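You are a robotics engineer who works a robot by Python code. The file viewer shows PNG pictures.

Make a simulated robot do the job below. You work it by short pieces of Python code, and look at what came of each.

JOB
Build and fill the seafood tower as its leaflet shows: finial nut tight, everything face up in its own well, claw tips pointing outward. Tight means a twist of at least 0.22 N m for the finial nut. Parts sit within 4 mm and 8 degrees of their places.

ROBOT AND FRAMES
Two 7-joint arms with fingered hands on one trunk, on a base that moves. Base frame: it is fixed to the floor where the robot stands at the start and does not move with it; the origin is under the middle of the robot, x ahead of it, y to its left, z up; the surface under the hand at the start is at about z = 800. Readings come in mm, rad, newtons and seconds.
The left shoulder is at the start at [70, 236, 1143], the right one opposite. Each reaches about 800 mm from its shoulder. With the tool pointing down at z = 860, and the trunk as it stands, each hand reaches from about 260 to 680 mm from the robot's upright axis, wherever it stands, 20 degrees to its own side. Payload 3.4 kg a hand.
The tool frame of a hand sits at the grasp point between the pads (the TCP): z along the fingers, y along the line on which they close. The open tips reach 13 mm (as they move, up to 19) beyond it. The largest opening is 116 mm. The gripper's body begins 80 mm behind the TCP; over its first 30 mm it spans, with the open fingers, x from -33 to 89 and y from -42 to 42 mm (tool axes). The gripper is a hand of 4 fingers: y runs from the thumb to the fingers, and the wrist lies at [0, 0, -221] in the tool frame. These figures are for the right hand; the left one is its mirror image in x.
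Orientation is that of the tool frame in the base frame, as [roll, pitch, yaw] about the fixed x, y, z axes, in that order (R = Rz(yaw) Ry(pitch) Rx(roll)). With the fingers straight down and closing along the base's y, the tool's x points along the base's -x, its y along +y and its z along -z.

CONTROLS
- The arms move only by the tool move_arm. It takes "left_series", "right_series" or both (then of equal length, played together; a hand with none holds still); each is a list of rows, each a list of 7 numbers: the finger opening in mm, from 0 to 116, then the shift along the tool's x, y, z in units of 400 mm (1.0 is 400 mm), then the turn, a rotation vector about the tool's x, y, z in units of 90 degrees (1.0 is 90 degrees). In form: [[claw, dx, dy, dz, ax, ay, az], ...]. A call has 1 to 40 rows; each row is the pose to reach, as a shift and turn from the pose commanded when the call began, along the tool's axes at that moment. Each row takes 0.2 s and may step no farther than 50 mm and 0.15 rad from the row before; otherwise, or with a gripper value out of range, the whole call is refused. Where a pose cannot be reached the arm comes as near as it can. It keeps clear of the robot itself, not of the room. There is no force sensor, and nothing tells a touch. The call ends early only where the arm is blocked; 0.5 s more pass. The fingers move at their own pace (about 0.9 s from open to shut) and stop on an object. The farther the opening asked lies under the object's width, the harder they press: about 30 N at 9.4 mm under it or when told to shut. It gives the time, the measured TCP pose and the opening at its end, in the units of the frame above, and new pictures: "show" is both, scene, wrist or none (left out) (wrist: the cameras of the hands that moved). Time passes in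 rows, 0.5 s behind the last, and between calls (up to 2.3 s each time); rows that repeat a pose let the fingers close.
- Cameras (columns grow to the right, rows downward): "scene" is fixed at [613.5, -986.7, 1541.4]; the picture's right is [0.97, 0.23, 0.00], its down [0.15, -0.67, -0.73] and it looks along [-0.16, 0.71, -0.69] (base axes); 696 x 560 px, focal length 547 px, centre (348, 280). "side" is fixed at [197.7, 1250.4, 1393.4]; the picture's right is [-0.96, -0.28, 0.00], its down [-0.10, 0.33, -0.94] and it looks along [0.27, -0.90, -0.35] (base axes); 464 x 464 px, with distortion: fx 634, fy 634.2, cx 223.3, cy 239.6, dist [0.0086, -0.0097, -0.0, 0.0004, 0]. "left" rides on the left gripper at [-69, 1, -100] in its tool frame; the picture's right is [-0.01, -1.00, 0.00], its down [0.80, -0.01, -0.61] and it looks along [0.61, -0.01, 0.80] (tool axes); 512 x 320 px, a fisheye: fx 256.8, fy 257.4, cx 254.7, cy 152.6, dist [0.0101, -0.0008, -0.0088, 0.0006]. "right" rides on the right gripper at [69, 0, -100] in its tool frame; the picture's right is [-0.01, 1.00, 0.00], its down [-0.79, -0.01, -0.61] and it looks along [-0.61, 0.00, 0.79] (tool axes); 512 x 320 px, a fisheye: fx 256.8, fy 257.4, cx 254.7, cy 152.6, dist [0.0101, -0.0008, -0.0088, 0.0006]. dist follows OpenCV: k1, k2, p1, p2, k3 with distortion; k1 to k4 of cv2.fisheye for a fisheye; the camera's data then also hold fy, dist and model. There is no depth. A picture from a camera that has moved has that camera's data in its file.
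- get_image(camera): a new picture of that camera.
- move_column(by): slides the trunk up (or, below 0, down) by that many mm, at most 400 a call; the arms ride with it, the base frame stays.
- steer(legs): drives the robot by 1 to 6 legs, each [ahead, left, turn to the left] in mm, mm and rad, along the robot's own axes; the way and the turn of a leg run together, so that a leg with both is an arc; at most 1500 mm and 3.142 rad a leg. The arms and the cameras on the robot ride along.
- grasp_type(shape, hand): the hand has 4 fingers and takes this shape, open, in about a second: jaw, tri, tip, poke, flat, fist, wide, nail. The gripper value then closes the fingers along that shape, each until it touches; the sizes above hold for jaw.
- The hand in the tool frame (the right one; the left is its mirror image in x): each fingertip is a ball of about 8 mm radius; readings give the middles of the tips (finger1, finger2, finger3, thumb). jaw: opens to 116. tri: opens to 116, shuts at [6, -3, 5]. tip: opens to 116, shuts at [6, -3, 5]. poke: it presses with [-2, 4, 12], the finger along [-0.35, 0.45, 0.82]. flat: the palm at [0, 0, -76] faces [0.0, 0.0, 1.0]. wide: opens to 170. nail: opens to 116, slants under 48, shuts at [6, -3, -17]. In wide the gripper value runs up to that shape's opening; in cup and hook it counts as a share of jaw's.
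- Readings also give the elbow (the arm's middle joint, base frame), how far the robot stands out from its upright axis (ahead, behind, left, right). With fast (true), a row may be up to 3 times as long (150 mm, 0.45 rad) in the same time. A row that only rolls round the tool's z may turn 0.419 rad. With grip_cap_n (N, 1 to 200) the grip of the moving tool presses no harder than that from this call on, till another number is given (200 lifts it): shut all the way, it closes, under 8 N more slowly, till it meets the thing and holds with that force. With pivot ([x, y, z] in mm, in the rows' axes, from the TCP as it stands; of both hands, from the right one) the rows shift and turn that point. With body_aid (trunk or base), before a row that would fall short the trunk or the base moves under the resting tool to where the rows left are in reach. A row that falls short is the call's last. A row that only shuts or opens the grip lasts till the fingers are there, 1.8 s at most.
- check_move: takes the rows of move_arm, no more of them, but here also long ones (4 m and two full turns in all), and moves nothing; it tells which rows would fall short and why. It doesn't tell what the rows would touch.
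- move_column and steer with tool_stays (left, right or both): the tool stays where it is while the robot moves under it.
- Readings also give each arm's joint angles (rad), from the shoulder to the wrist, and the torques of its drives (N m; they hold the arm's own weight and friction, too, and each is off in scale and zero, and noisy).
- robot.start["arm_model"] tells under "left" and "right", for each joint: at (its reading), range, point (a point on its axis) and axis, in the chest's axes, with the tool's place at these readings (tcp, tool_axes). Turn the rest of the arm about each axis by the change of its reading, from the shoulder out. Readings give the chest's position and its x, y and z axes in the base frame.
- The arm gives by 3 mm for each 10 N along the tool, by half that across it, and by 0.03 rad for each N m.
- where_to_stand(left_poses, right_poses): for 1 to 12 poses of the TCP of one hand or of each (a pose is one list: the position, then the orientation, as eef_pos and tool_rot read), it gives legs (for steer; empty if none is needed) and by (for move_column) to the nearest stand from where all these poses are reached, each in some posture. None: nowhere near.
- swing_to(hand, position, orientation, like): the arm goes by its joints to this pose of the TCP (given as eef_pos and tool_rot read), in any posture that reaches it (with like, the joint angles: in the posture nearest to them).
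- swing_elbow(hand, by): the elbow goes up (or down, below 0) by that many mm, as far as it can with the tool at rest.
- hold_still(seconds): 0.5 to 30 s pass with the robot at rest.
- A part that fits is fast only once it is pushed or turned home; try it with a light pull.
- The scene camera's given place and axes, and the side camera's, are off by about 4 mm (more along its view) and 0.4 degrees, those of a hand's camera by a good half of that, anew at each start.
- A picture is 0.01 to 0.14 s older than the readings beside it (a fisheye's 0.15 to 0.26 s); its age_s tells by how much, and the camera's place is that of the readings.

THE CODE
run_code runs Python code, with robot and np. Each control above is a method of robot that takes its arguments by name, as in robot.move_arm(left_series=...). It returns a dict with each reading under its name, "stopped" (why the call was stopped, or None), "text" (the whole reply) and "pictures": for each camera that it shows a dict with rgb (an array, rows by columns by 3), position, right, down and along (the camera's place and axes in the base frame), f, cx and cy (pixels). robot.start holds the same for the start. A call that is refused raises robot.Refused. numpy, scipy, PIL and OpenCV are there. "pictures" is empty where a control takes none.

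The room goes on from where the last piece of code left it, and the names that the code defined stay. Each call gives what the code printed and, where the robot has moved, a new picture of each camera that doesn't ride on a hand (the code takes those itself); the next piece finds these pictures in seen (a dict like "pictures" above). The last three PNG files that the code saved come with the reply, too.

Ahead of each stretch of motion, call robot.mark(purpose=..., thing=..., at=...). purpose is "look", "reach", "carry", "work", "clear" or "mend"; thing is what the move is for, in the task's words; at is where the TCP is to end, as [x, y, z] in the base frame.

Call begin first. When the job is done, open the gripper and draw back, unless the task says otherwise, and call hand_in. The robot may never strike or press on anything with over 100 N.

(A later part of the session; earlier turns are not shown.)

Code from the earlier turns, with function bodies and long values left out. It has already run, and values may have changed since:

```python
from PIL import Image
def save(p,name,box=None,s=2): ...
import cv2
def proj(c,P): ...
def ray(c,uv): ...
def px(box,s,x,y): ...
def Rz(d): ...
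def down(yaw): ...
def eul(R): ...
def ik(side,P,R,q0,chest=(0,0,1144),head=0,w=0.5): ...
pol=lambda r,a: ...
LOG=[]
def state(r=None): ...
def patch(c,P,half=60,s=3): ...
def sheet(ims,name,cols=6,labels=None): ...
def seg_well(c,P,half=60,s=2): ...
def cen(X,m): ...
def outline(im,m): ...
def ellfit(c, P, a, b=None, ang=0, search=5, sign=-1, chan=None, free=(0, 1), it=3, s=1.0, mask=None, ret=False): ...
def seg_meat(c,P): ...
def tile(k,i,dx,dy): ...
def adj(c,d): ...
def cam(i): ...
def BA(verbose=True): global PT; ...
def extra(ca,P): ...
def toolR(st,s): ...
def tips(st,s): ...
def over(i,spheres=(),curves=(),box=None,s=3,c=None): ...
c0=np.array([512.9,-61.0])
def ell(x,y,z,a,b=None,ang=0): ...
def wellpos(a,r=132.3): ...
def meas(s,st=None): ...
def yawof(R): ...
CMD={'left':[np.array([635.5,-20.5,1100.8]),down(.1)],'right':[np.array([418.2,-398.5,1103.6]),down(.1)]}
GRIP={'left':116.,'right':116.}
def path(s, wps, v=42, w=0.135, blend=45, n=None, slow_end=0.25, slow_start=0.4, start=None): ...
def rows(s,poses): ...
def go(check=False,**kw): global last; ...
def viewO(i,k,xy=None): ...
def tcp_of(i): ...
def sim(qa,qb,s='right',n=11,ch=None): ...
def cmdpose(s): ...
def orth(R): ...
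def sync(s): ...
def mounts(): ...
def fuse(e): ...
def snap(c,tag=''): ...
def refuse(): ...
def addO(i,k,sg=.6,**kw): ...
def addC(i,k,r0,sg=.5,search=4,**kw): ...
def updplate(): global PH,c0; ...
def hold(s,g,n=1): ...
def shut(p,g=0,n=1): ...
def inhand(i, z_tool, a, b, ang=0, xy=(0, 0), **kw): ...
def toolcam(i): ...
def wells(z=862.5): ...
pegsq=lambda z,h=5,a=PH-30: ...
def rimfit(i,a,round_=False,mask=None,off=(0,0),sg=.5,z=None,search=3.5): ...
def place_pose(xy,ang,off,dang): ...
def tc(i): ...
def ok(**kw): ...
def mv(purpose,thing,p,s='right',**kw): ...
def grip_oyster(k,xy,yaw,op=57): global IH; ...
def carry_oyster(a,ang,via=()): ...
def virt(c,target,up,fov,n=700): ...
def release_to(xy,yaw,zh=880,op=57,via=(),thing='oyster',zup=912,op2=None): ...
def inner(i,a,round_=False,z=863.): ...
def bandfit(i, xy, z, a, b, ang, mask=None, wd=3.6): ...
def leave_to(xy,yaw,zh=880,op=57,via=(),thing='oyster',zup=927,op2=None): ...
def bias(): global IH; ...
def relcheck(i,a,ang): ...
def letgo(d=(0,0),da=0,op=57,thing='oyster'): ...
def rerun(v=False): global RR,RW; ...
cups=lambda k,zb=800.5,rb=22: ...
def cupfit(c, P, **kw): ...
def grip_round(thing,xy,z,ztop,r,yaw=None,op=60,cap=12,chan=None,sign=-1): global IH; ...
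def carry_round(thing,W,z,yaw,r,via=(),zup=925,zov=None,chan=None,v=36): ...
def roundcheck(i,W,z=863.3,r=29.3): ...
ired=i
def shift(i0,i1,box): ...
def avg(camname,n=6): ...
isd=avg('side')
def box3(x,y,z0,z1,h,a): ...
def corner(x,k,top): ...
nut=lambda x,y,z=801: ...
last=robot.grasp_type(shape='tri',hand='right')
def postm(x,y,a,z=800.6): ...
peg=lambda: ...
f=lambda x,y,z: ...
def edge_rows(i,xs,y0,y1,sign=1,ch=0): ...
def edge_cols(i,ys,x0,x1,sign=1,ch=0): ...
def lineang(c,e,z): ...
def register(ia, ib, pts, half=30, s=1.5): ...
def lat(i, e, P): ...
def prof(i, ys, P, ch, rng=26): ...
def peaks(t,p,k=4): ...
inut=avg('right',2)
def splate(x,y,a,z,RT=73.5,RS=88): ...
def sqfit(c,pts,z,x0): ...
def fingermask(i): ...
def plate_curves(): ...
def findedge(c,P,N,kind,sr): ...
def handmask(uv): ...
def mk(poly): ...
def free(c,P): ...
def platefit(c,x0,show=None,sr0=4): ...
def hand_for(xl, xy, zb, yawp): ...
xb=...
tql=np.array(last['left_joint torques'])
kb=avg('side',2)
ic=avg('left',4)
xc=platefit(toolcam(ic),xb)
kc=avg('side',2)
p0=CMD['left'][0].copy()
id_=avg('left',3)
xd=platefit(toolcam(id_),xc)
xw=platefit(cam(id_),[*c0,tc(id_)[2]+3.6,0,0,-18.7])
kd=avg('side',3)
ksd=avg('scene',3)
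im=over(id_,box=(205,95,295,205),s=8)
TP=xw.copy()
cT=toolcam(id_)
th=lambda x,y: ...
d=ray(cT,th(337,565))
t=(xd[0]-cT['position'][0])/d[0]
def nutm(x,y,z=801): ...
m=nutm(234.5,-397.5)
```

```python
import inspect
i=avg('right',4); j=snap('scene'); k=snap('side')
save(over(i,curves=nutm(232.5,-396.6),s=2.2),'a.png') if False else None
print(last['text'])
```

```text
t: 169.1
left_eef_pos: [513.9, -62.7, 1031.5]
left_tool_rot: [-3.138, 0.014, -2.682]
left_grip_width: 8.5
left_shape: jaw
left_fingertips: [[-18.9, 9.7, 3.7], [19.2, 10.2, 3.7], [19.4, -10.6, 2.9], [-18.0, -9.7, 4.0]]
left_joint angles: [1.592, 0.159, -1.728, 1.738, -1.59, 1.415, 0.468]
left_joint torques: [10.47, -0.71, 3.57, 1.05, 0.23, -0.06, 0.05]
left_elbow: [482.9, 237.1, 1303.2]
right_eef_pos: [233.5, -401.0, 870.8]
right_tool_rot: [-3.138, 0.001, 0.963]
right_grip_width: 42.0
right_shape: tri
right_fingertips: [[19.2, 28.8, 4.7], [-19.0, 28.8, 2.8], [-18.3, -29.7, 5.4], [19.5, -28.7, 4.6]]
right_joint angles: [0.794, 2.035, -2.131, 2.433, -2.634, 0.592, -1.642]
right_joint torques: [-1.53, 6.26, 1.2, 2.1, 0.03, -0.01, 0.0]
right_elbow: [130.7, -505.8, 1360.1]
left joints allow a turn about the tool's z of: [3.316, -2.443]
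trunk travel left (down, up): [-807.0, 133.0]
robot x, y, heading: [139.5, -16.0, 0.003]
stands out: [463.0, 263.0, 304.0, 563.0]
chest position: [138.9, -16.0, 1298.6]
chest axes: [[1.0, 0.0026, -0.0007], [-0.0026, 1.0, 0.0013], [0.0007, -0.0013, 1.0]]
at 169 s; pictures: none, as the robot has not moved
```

```python
save(over(i,curves=nutm(232.5,-396.6),s=1),'a.png',s=2.2)
save(LOG[j]['p'],'b.png',s=1.8)
save(LOG[k]['p'],'c.png',s=2)
```

```text
at 169 s; pictures: a.png, b.png, c.png
```

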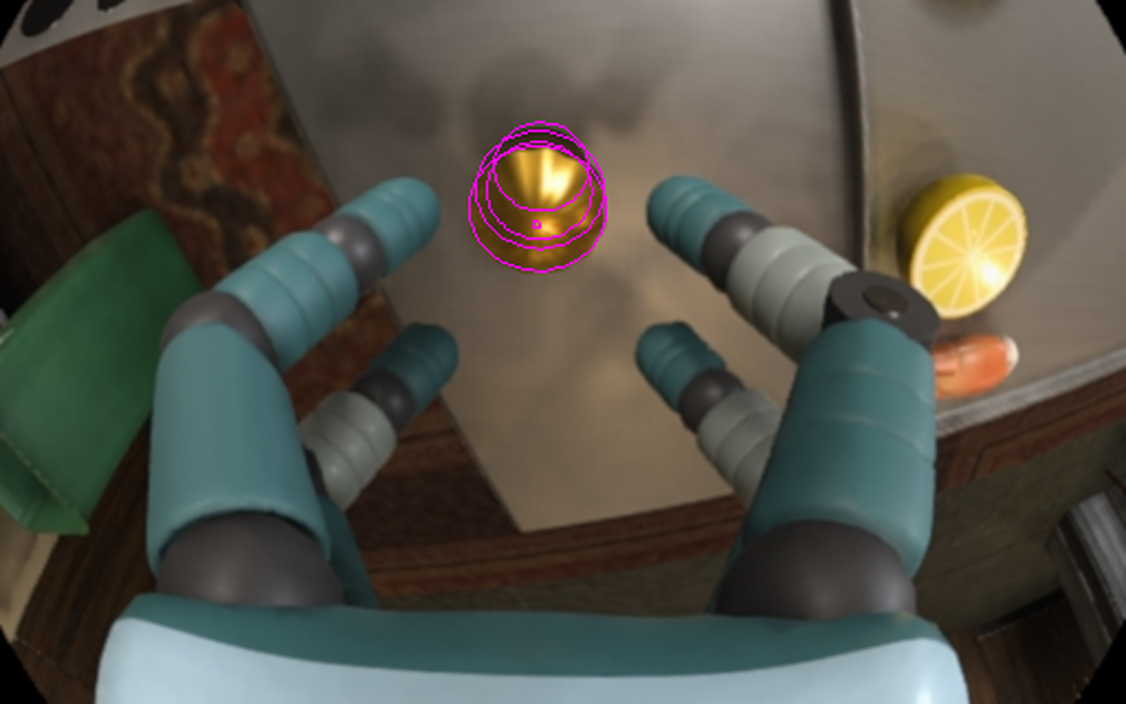

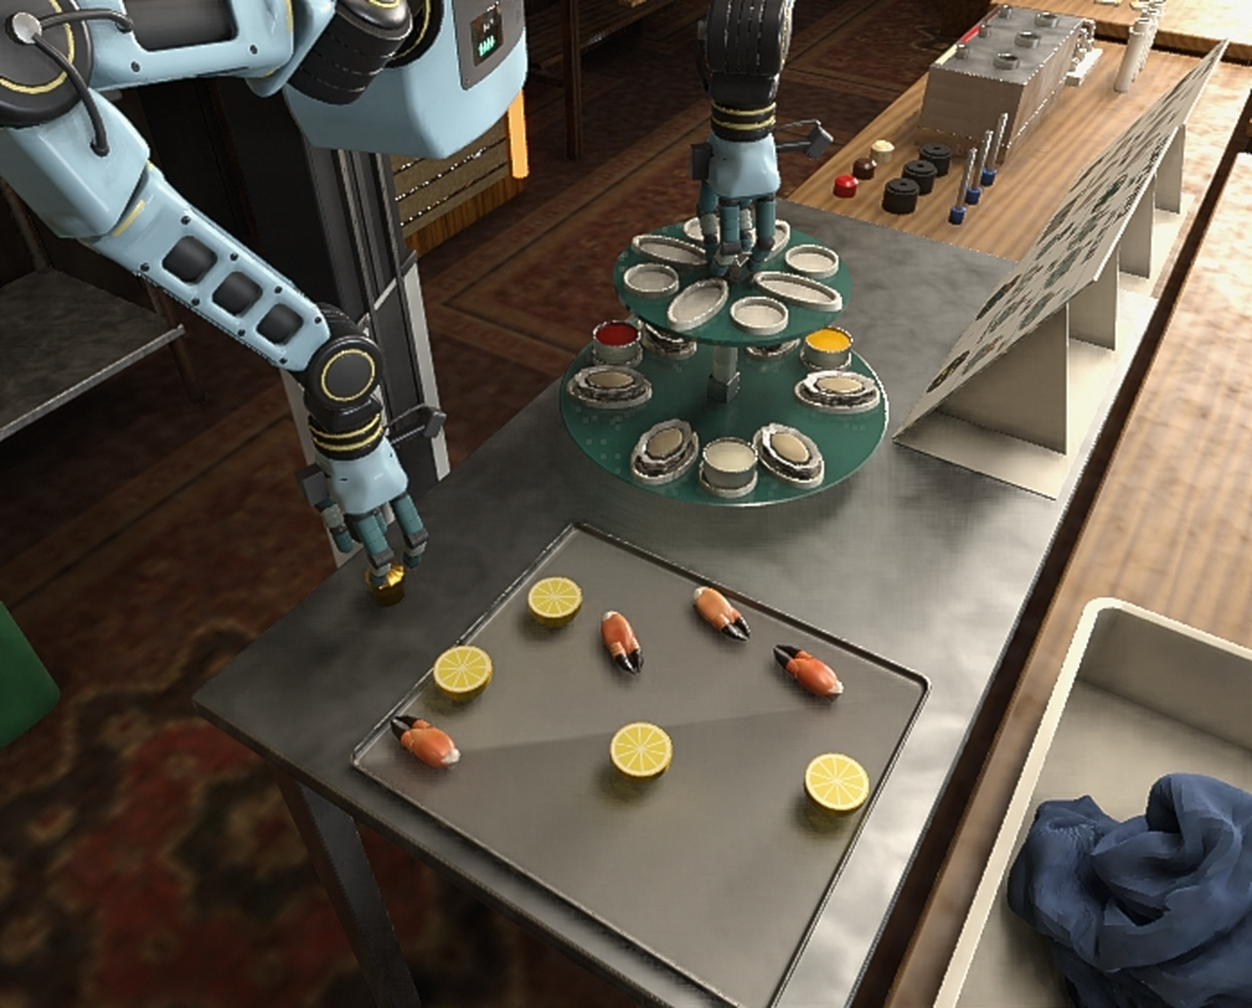

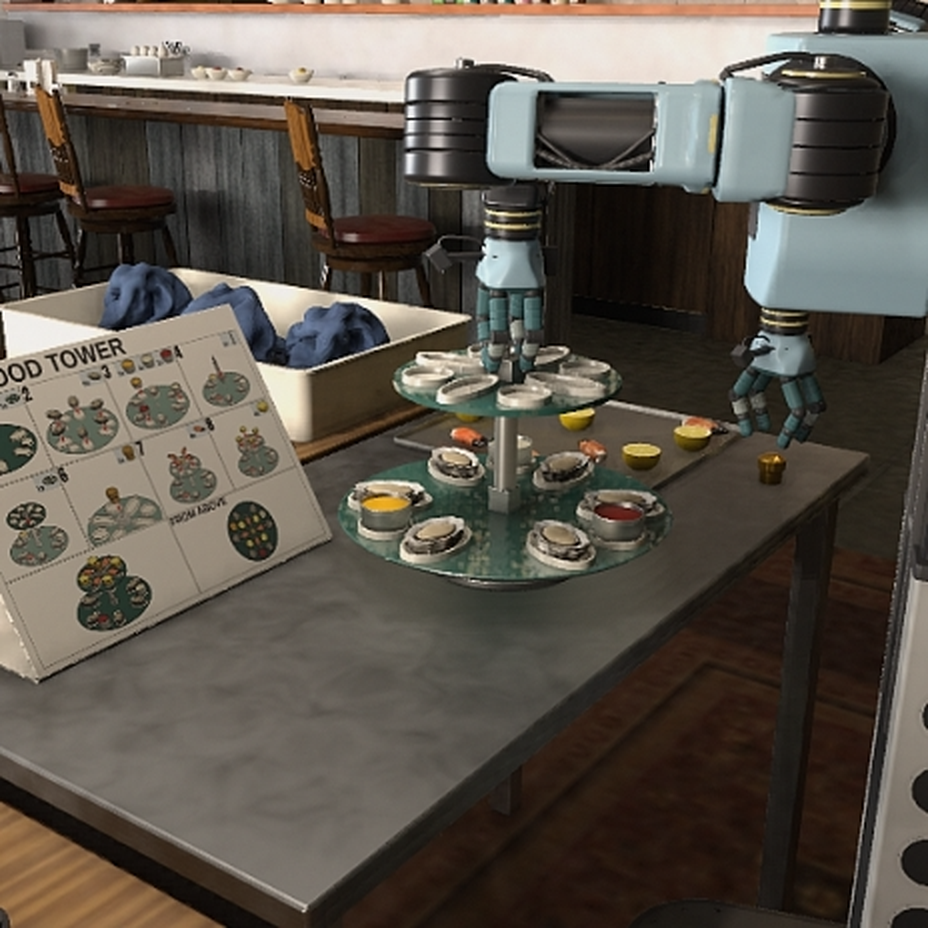

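```python
box=(200,40,290,140)
a=over(i,box=box,s=7); b=over(i,curves=nutm(232.5,-396.6),box=box,s=7)
g=lambda im:(255*(im/255.)**.6).astype(np.uint8)
sheet([g(a),g(b)],'a.png',cols=2)
print(tc(i))
```

```text
[ 232.95 -400.24  870.7 ]
at 169 s; pictures: a.png
```

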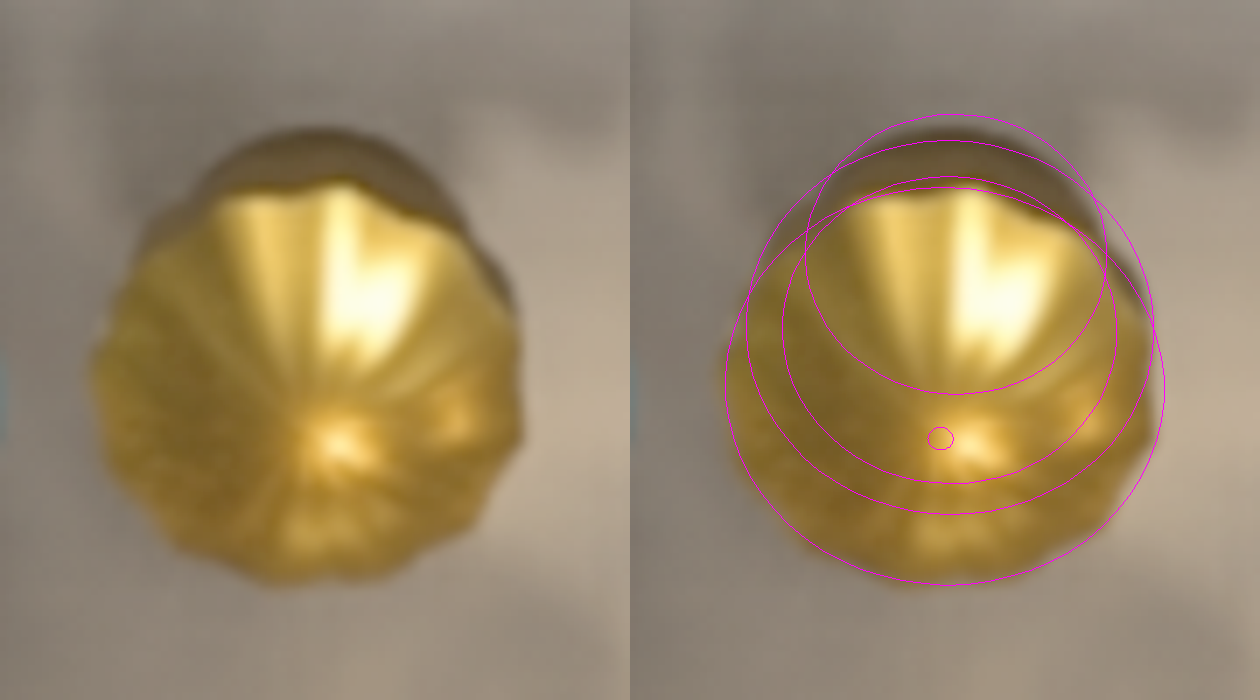

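```python
s='left';P0,Rl=CMD[s][0].copy(),CMD[s][1].copy()
p=[(np.array([513.7,-63.1,1029.]),Rl,0),(np.array([513.9,-62.9,1031.5]),Rl,25),(np.array([513.9,-62.9,1032.5]),Rl,25)]
GRIP_=GRIP[s];GRIP[s]=25
p2=path(s,[((513.9,-62.9,1120),None,25),((530,120,1190),None,35),((540,280,1200),down(26.3),42)],start=[p[-1][0],Rl],slow_start=.2,blend=45)
GRIP[s]=GRIP_
p=p+p2
print(len(p));print(np.array([x[0] for x in p]))
mv('clear','small plate',p,s='left')
```

```text
17
[[ 513.7   -63.1  1029.  ]
 [ 513.9   -62.9  1031.5 ]
 [ 513.9   -62.9  1032.5 ]
 [ 513.9   -62.9  1040.18]
 [ 513.9   -62.9  1061.28]
 [ 514.11  -60.46 1095.61]
 [ 516.    -39.05 1126.45]
 [ 519.05   -4.41 1142.38]
 [ 522.19   31.31 1156.06]
 [ 525.34   67.03 1169.73]
 [ 528.42  103.15 1182.29]
 [ 531.2   140.56 1190.28]
 [ 533.67  178.69 1193.67]
 [ 536.06  216.92 1196.06]
 [ 538.09  249.42 1198.09]
 [ 539.4   270.44 1199.4 ]
 [ 540.    280.   1200.  ]]
left 17 rows; at [ 540.4  279.7 1201.9] yaw 26.3 err [ 0.4 -0.3  1.9] [-0.26  0.19 -0.02] w 40.3 q [ 1.77  1.24 -1.41  2.01 -1.35  1.86 -0.3 ] chest z 1301.6
at 174 s; pictures: scene, side
```

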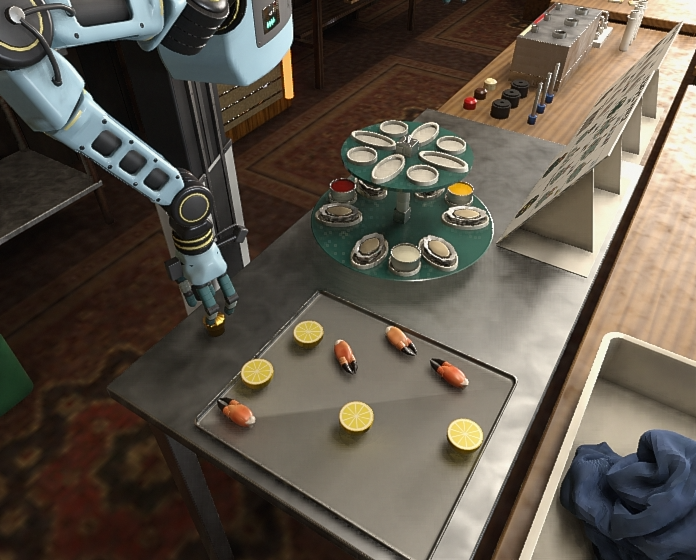

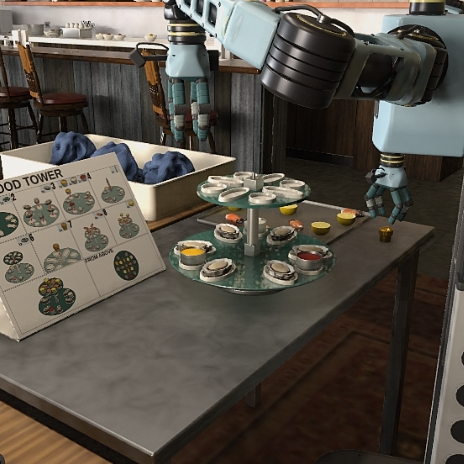

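```python
iS0=avg('scene',6);iD0=avg('side',6);iL0=avg('left',3)
cur=splate(TP[0],TP[1],TP[-1],TP[2]) 
a=over(iS0,curves=cur,box=(330,105,490,225),s=7);b=over(iD0,curves=cur,box=(185,160,320,225),s=8)
Image.fromarray(a).save('a.png');Image.fromarray(b).save('b.png');save(LOG[iL0]['p'],'c.png',s=2)
print(TP)
```

```text
[ 514.27  -62.64 1035.85    0.14    0.01  -19.12]
at 174 s; pictures: a.png, b.png, c.png
```

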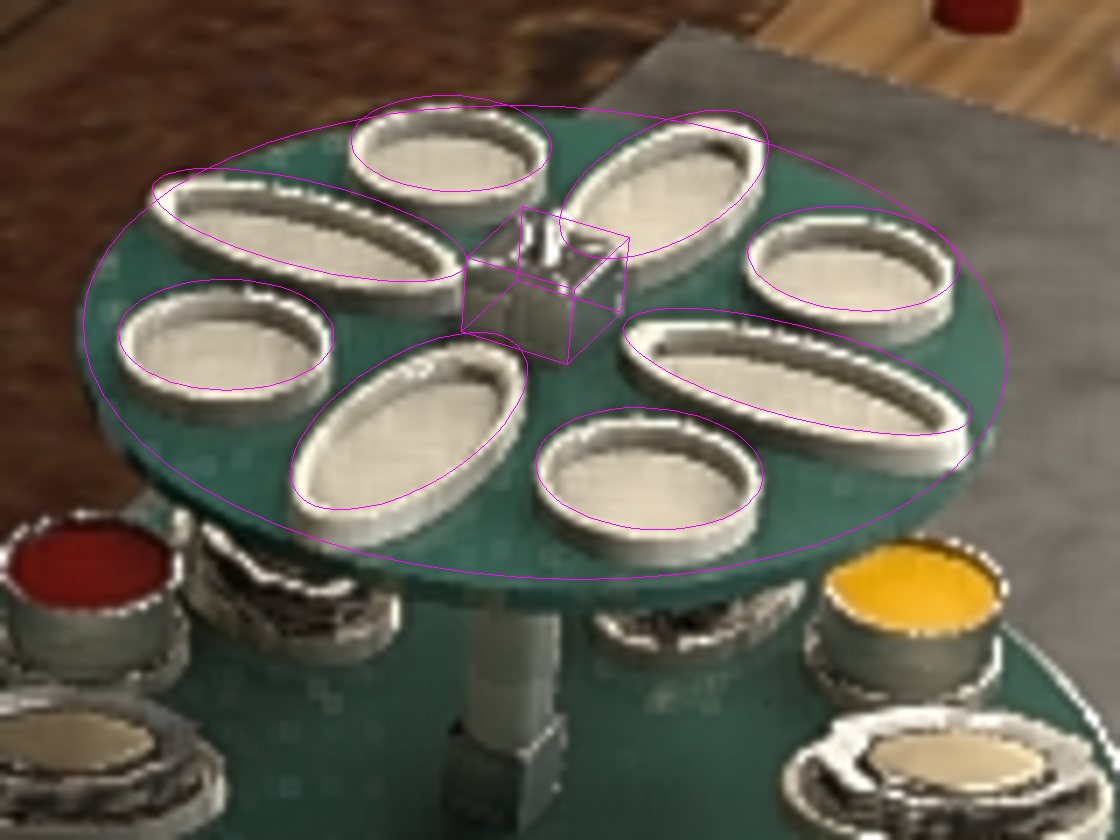

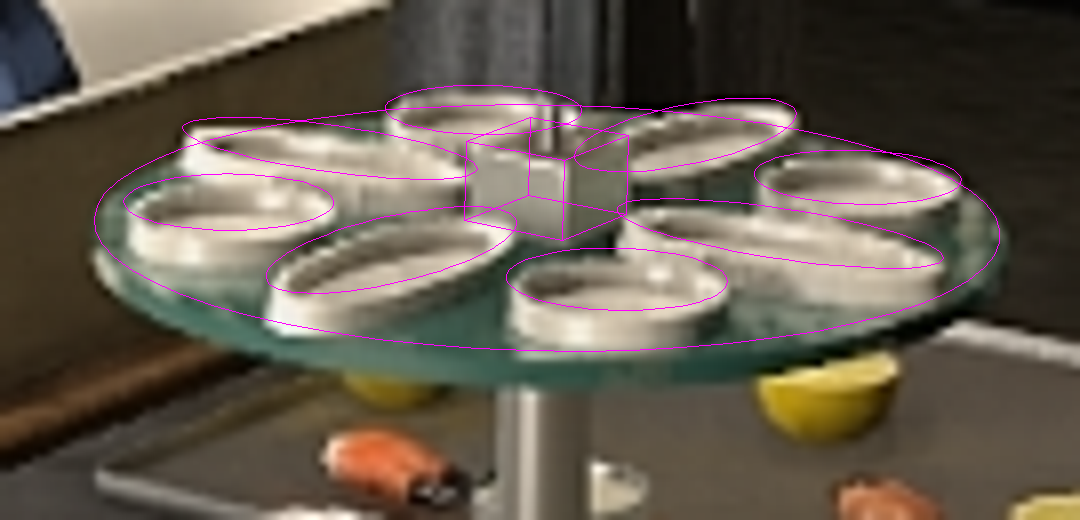

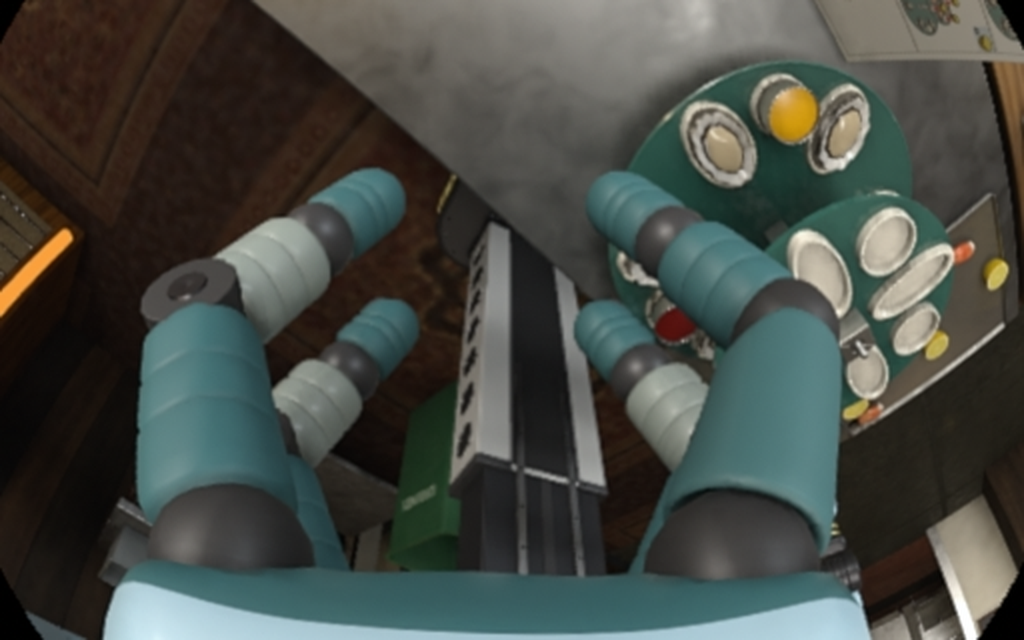

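```python
NUT=np.array([232.5,-396.6])
p=path('right',[((*NUT,852),None,42),((*NUT,829.5),None,42)],v=22,blend=8)
mv('reach','finial nut',shut(p),grip_cap_n=25)
print(last['right_fingertips'],last['right_joint torques'])
iN=avg('right',3);print(tc(iN))
zt=tc(iN)[2]-801
a=over(iN,curves=nutm(0,0,-zt),c=toolcam(iN),s=2.2);Image.fromarray(a).save('a.png')
```

```text
right 5 rows; at [ 231.7 -397.3  827. ] yaw -124.8 err [-0.8 -0.7 -2.5] [0.07 0.2  0.18] w 16.0 q [ 0.92  1.85 -2.31  2.29 -2.79  0.58 -1.45] chest z 1300.5
[[18.8, 11.9, 2.9], [-19.1, 17.2, 4.0], [-19.3, -16.1, 4.4], [19.5, -9.5, 2.2]] [-0.48, 5.47, 0.95, 2.36, 0.02, -0.02, 0.02]
[ 232.03 -397.21  827.76]
at 177 s; pictures: scene, side, a.png
```

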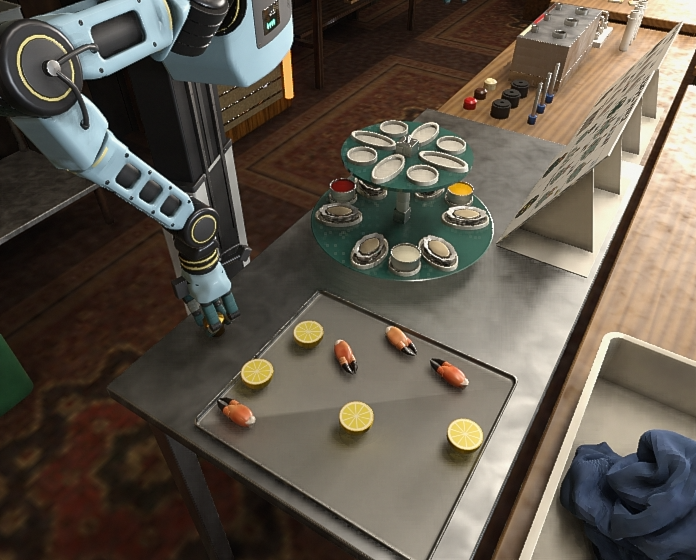

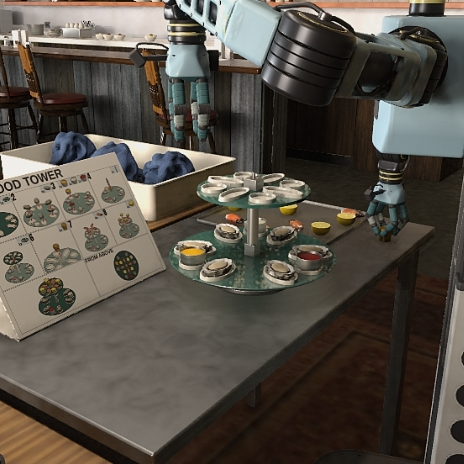

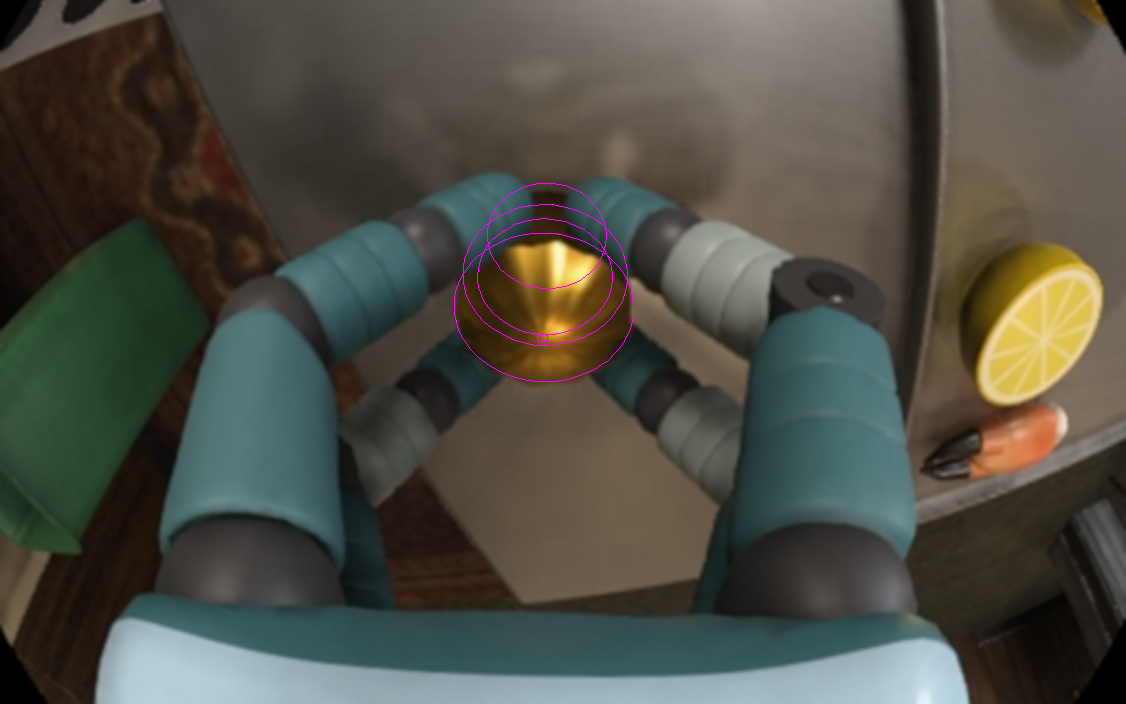

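```python
box=(195,70,300,185)
c=toolcam(iN)
par,q,pts=ellfit(c,(2,0,-zt+32),18,18,search=3,free=(0,1,2),chan=(.5,.3,-.8),ret=True,mask=lambda t:(t>70)&(t<290))
print(par,q,len(pts))
a=over(iN,box=box,s=6,c=c); b=over(iN,curves=nutm(2.1,0,-zt),box=box,s=6,c=c)
sheet([g(a),g(b)],'a.png',cols=2)
```

```text
[ 2.43 -0.09 18.12 18.12  0.  ] 0.2787583708131821 53
at 177 s; pictures: a.png
```

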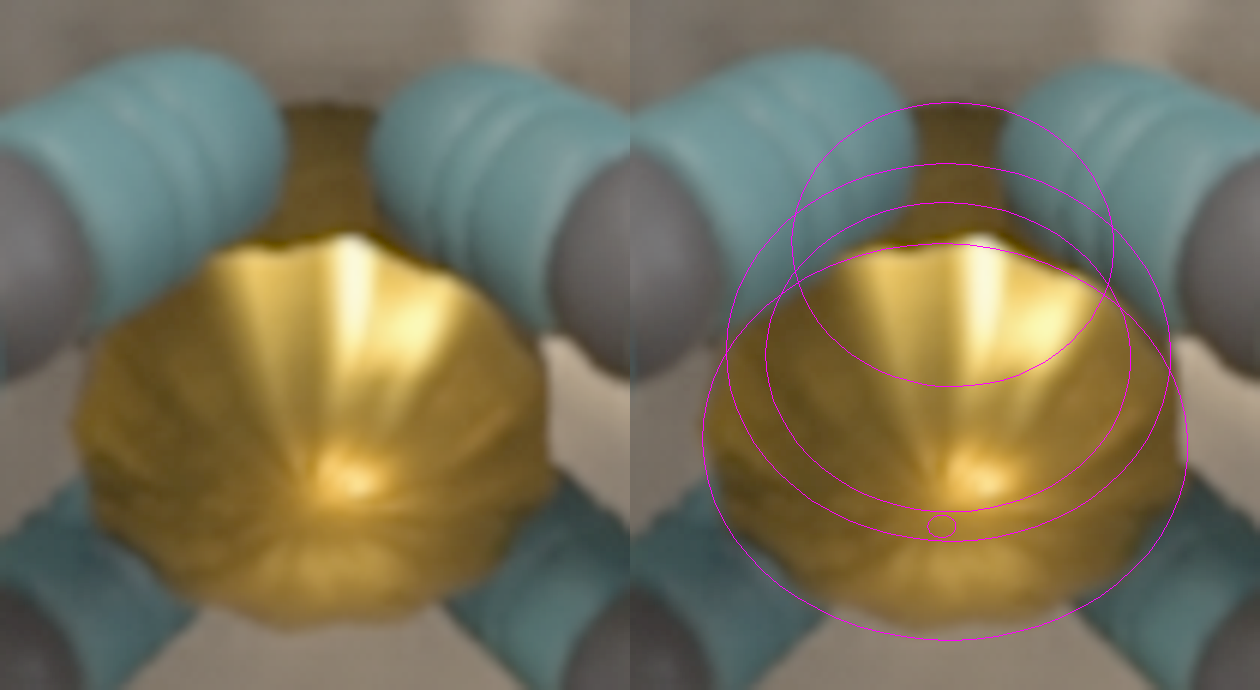

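```python
NOFF=np.array([2.2,0.]);AX=np.array([514.0,-62.7])
def nutpose(yaw,z,ax=None,off=None):
    ax=AX if ax is None else ax;off=NOFF if off is None else off
    return np.r_[ax-Rz(yaw)[:2,:2]@off,z]
print(robot.start['arm_model']['right'][-1] if isinstance(robot.start['arm_model']['right'],list) else robot.start['arm_model']['right'])
Y0=322
p=path('right',[((234,-398,868),None,0),((370,-375,1000),down(255),0),((490,-240,1104),down(290),0),(nutpose(Y0,1104),down(Y0),0),(nutpose(Y0,1088),None,0)],slow_start=.25,slow_end=.15,blend=40,v=40,w=.13)
print(len(p),ok(right=p));print(np.array([np.r_[x[0],yawof(x[1])] for x in p]))
```

```text
{'at': [0.74281, 2.19528, -0.31748, 2.20976, -0.90111, 1.6797, 1.91602], 'range': [[-1.15192, 2.96706], [-0.40143, 2.56563], [-2.56563, 2.56563], [0.03491, 2.51327], [-2.86234, 2.86234], [-2.00713, 2.00713], [-3.00197, 3.00197]], 'point': [[67.7, -167.5, 0.5], [67.7, -234.4, 0.6], [35.2, -301.0, 35.9], [-15.8, -461.4, 131.6], [80.8, -450.4, 160.1], [273.7, -380.7, 182.9], [273.8, -380.8, 127.9]], 'axis': [[0.0, -1.0, 0.0014], [-0.7352, -0.001, -0.6779], [-0.3964, -0.8106, 0.431], [-0.293, 0.5566, 0.7774], [0.9348, 0.3374, 0.1107], [-0.3392, 0.9407, -0.003], [0.003, -0.0021, -1.0]], 'slides': [False, False, False, False, False, False, False], 'tcp': [274.3, -381.2, -38.5], 'tool_axes': [[-1.0, -0.0008, -0.003], [-0.0008, 1.0, -0.0021], [0.003, -0.0021, -1.0]]}
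right hand would fall short: row 4, 5, 6, 7, 8, 9, 10, 11, 12, 13, 14, 15, 16, 17, 18, 19 (row 4: joint 4 at its end (1 is at the shoulder); short by 20.0 mm and 0.035 rad; another posture of the arm reaches the last pose; with body_aid the robot looks for a place from which the rows are in reach)
right fingertips at the last pose, as now bent (base frame): [[504.0, -40.0, 1085.0], [537.0, -60.0, 1084.0], [517.0, -86.0, 1084.0], [491.0, -56.0, 1086.0]]
19 False
[[ 232.87 -396.95  839.08 -125.  ]
 [ 236.44 -397.2   861.62 -124.59]
 [ 257.68 -393.99  890.83 -121.52]
 [ 284.94 -389.38  917.44 -117.51]
 [ 312.28 -384.76  943.97 -113.49]
 [ 339.61 -380.14  970.51 -109.47]
 [ 366.5  -370.94  996.1  -104.81]
 [ 390.91 -351.41 1018.11  -98.89]
 [ 413.02 -326.6  1037.29  -92.45]
 [ 435.11 -301.75 1056.43  -86.01]
 [ 457.21 -276.89 1075.58  -79.56]
 [ 478.33 -250.5  1093.55  -72.97]
 [ 492.08 -216.35 1103.12  -65.86]
 [ 497.67 -178.44 1104.    -58.97]
 [ 502.42 -140.36 1104.    -52.15]
 [ 507.16 -102.29 1104.    -45.33]
 [ 510.71  -73.8  1102.44  -40.23]
 [ 512.27  -61.35 1093.76  -38.  ]
 [ 512.27  -61.35 1088.    -38.  ]]
at 177 s; pictures: scene, side
```

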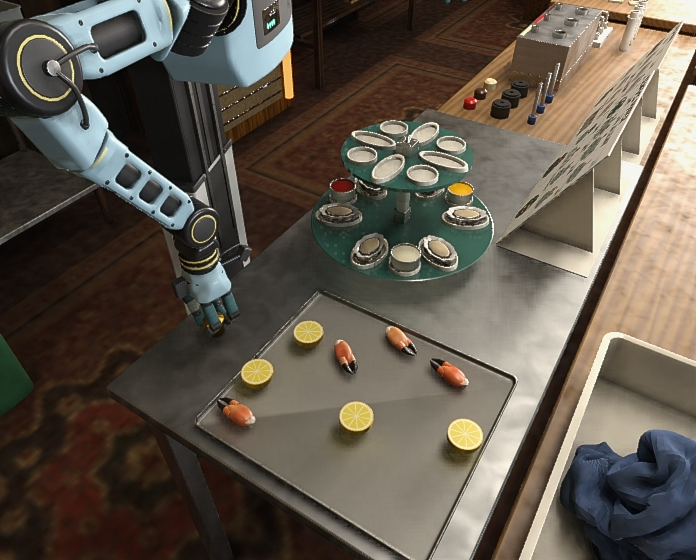

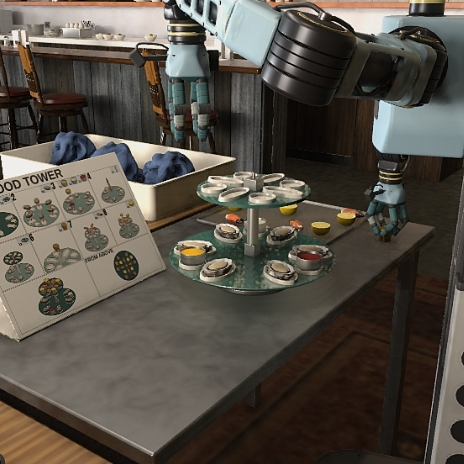

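```python
SH=np.array([208,-251,1300.])
def wd(p):return np.array([np.linalg.norm(x[0]+[0,0,221]-SH) for x in p]).round()
p=path('right',[((236,-398,862),None,0),((400,-390,915),down(252),0),((480,-300,1040),down(275),0),((503,-205,1104),down(295),0),(nutpose(Y0,1104),down(Y0),0),(nutpose(Y0,1088),None,0)],slow_start=.25,slow_end=.15,blend=40,v=42,w=.13)
print(len(p),wd(p));
if ok(right=p):
    mv('carry','finial nut',p)
    print(last['text'])
    iN1=avg('right',3);iS1=avg('scene',4);iD1=avg('side',4);iL1=avg('left',3)
    cur=splate(TP[0],TP[1],TP[-1],1034)
    Image.fromarray(over(iN1,curves=cur+nutm(*AX,tc(iN1)[2]-26.8),s=2.4)).save('a.png')
```

```text
19 [282. 266. 259. 262. 271. 280. 277. 271. 270. 274. 279. 285. 295. 306. 320. 337. 352. 359. 359.]
right 19 rows; at [ 512.7  -59.8 1088.7] yaw -38.1 err [0.43 1.55 0.7 ] [ 0.22  0.04 -0.08] w 15.8 q [ 1.38  0.5  -1.36  2.03 -1.67  1.74 -2.55] chest z 1303.2
t: 181.6
left_eef_pos: [540.1, 282.0, 1201.2]
left_tool_rot: [-3.139, -0.005, -2.683]
left_grip_width: 40.3
left_shape: jaw
left_fingertips: [[-19.4, 28.3, 5.2], [18.7, 28.1, 5.4], [19.0, -28.7, 5.0], [-17.4, -29.1, 5.5]]
left_joint angles: [1.827, 1.244, -1.464, 2.023, -1.335, 1.845, -0.298]
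left_joint torques: [9.83, -2.24, 5.69, -0.49, 0.14, -0.01, 0.03]
left_elbow: [320.2, 471.9, 1334.4]
right_eef_pos: [512.7, -59.8, 1088.7]
right_tool_rot: [3.139, -0.003, 2.477]
right_grip_width: 15.8
right_shape: tri
right_fingertips: [[18.8, 8.9, 0.7], [-18.9, 15.9, 4.2], [-19.0, -17.1, 4.4], [19.8, -5.7, -0.4]]
right_joint angles: [1.379, 0.504, -1.363, 2.026, -1.674, 1.744, -2.55]
right_joint torques: [10.96, 0.64, 6.44, 0.63, 0.05, -0.02, 0.02]
right_elbow: [459.2, -359.6, 1260.1]
right joints allow a turn about the tool's z of: [5.585, -0.349]
trunk travel left (down, up): [-807.0, 133.0]
robot x, y, heading: [139.5, -16.0, 0.003]
stands out: [493.0, 263.0, 554.0, 405.0]
chest position: [141.5, -13.3, 1303.2]
chest axes: [[1.0, 0.0026, -0.0026], [-0.0026, 1.0, -0.0009], [0.0026, 0.0009, 1.0]]
at 182 s; pictures: scene, side, a.png
```

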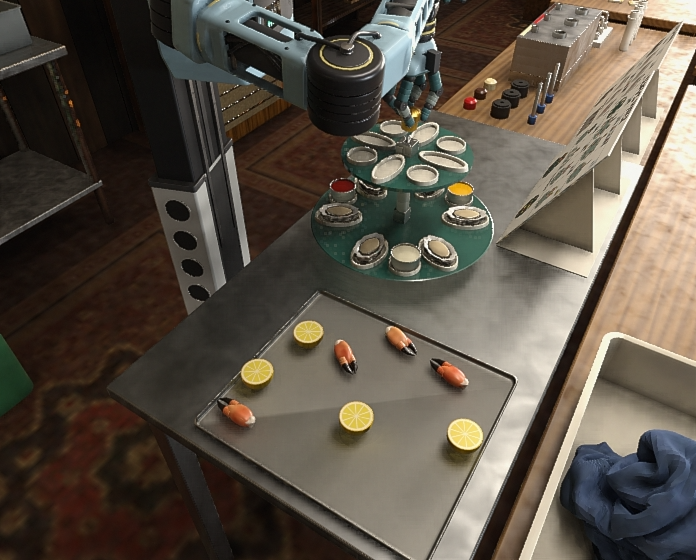

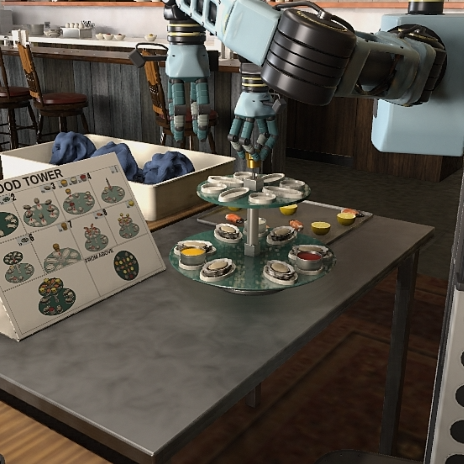

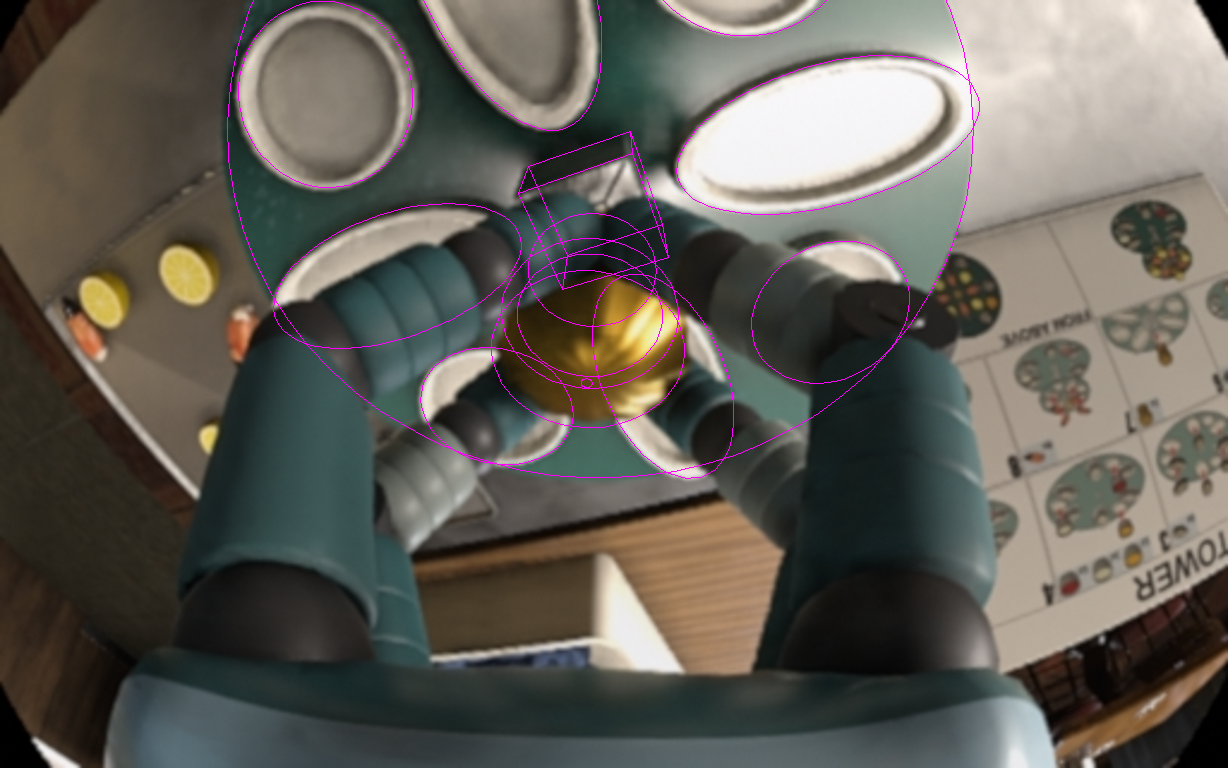

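```python
box=(195,70,300,185)
c=toolcam(iN1)
par,q,pts=ellfit(c,(2,0,-zt+32),18,18,search=3,free=(0,1,2),chan=(.5,.3,-.8),ret=True,mask=lambda t:(t>70)&(t<290))
print(par,q,len(pts),tc(iN1))
a=over(iN,curves=nutm(2.2,0,-zt),box=box,s=6,c=toolcam(iN)); b=over(iN1,curves=nutm(2.2,0,-zt),box=box,s=6,c=c)
sheet([g(a),g(b)],'a.png',cols=2)
zb=tc(iN1)[2]-26.8
axl=[np.array([[*AX,1030],[*AX,1110]])]
def bx(i,P,w,h):
    u=proj(cam(i),np.array([P]))[0];return (int(u[0]-w),int(u[1]-h),int(u[0]+w),int(u[1]+h))
ims=[]
for ii in (iS1,iD1,iL1):
    B=bx(ii,(*AX,1060),20,28)
    ims.append(g(over(ii,box=B,s=10)))
for ii in (iS1,iD1,iL1):
    B=bx(ii,(*AX,1060),20,28)
    ims.append(g(over(ii,curves=nutm(*AX,zb)+axl,box=B,s=10)))
sheet(ims,'b.png',cols=3)
```

```text
[ 4.5   0.09 18.03 18.03  0.  ] 0.4903064472096539 55 [ 512.11  -59.84 1088.43]
at 182 s; pictures: a.png, b.png
```

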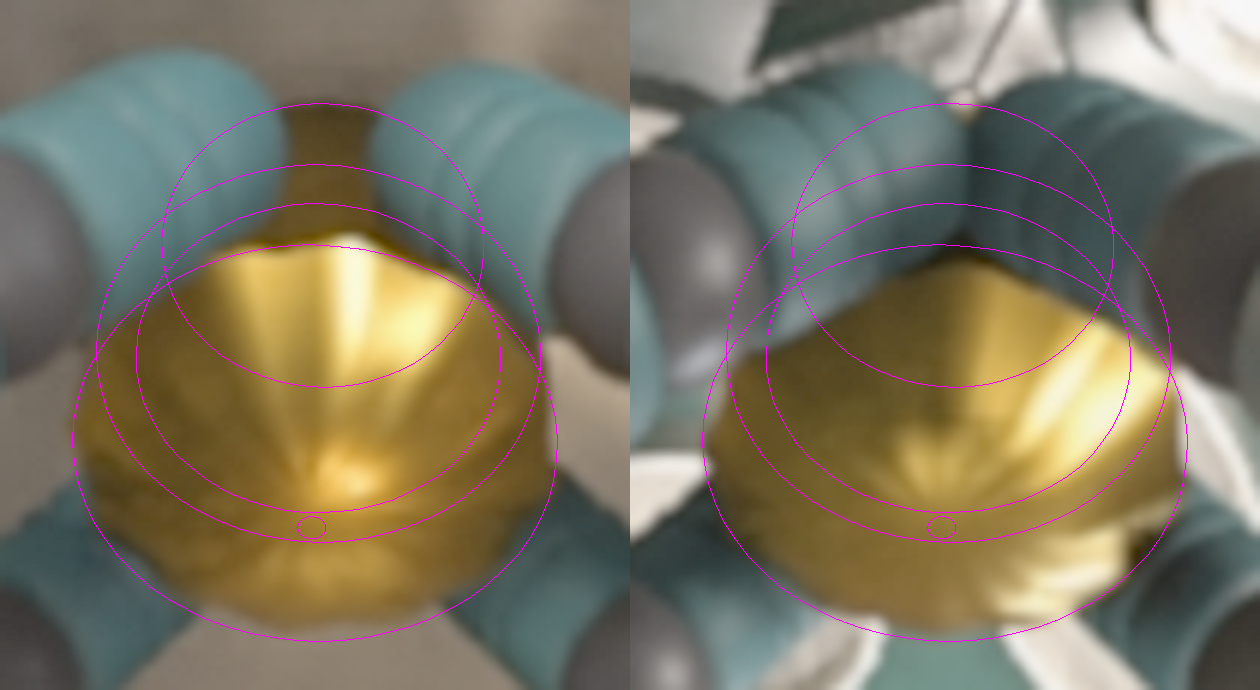

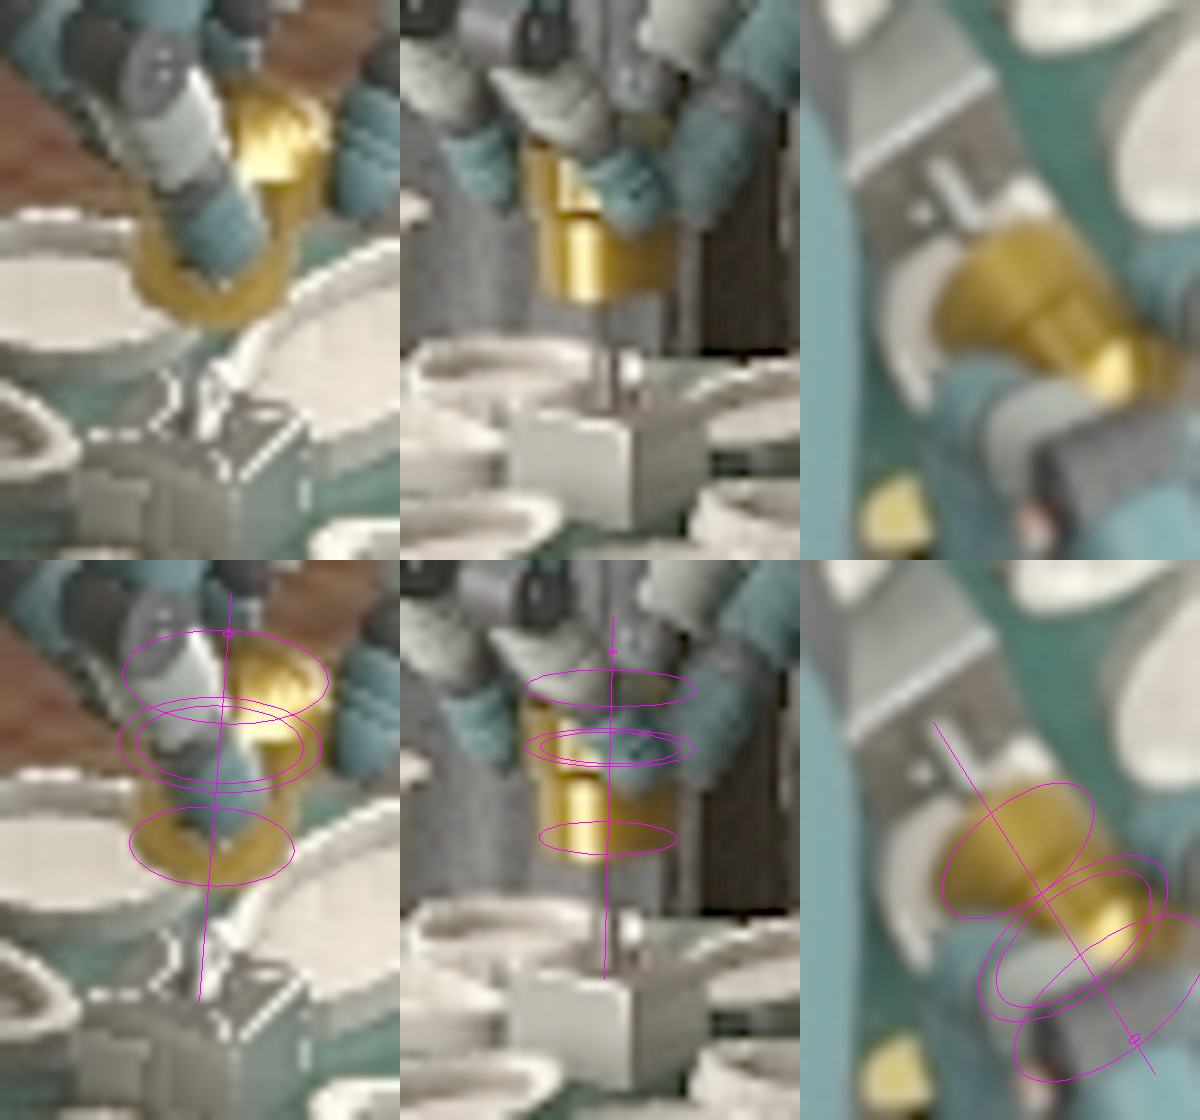

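```python
free_left=free
def fingermask(c):
    im=c['rgb'].astype(int);m=np.zeros(im.shape[:2],np.uint8)
    cv2.fillPoly(m,[np.array([[60,320],[70,235],[100,130],[125,118],[190,88],[235,72],[280,78],[320,95],[350,110],[405,115],[420,150],[425,235],[450,320]])],1)
    return m
def free(c,P):
    uv=proj(c,P).round().astype(int);m=fingermask(c);h,w=m.shape
    okk=(uv[:,0]>4)&(uv[:,0]<w-5)&(uv[:,1]>4)&(uv[:,1]<h-5)
    okk[okk]&=m[uv[okk,1],uv[okk,0]]==0
    return okk
TPr=platefit(cam(iN1),[514.3,-62.6,1034,0,0,-19.1],show='a.png',sr0=2.5)
```

```text
plate pose [ 514.85  -61.14 1032.38   -2.57    9.01  -20.55] n 50 med 0.18 sd [0.19 0.33 0.79 0.45 1.05 0.33]
at 182 s; pictures: a.png
```

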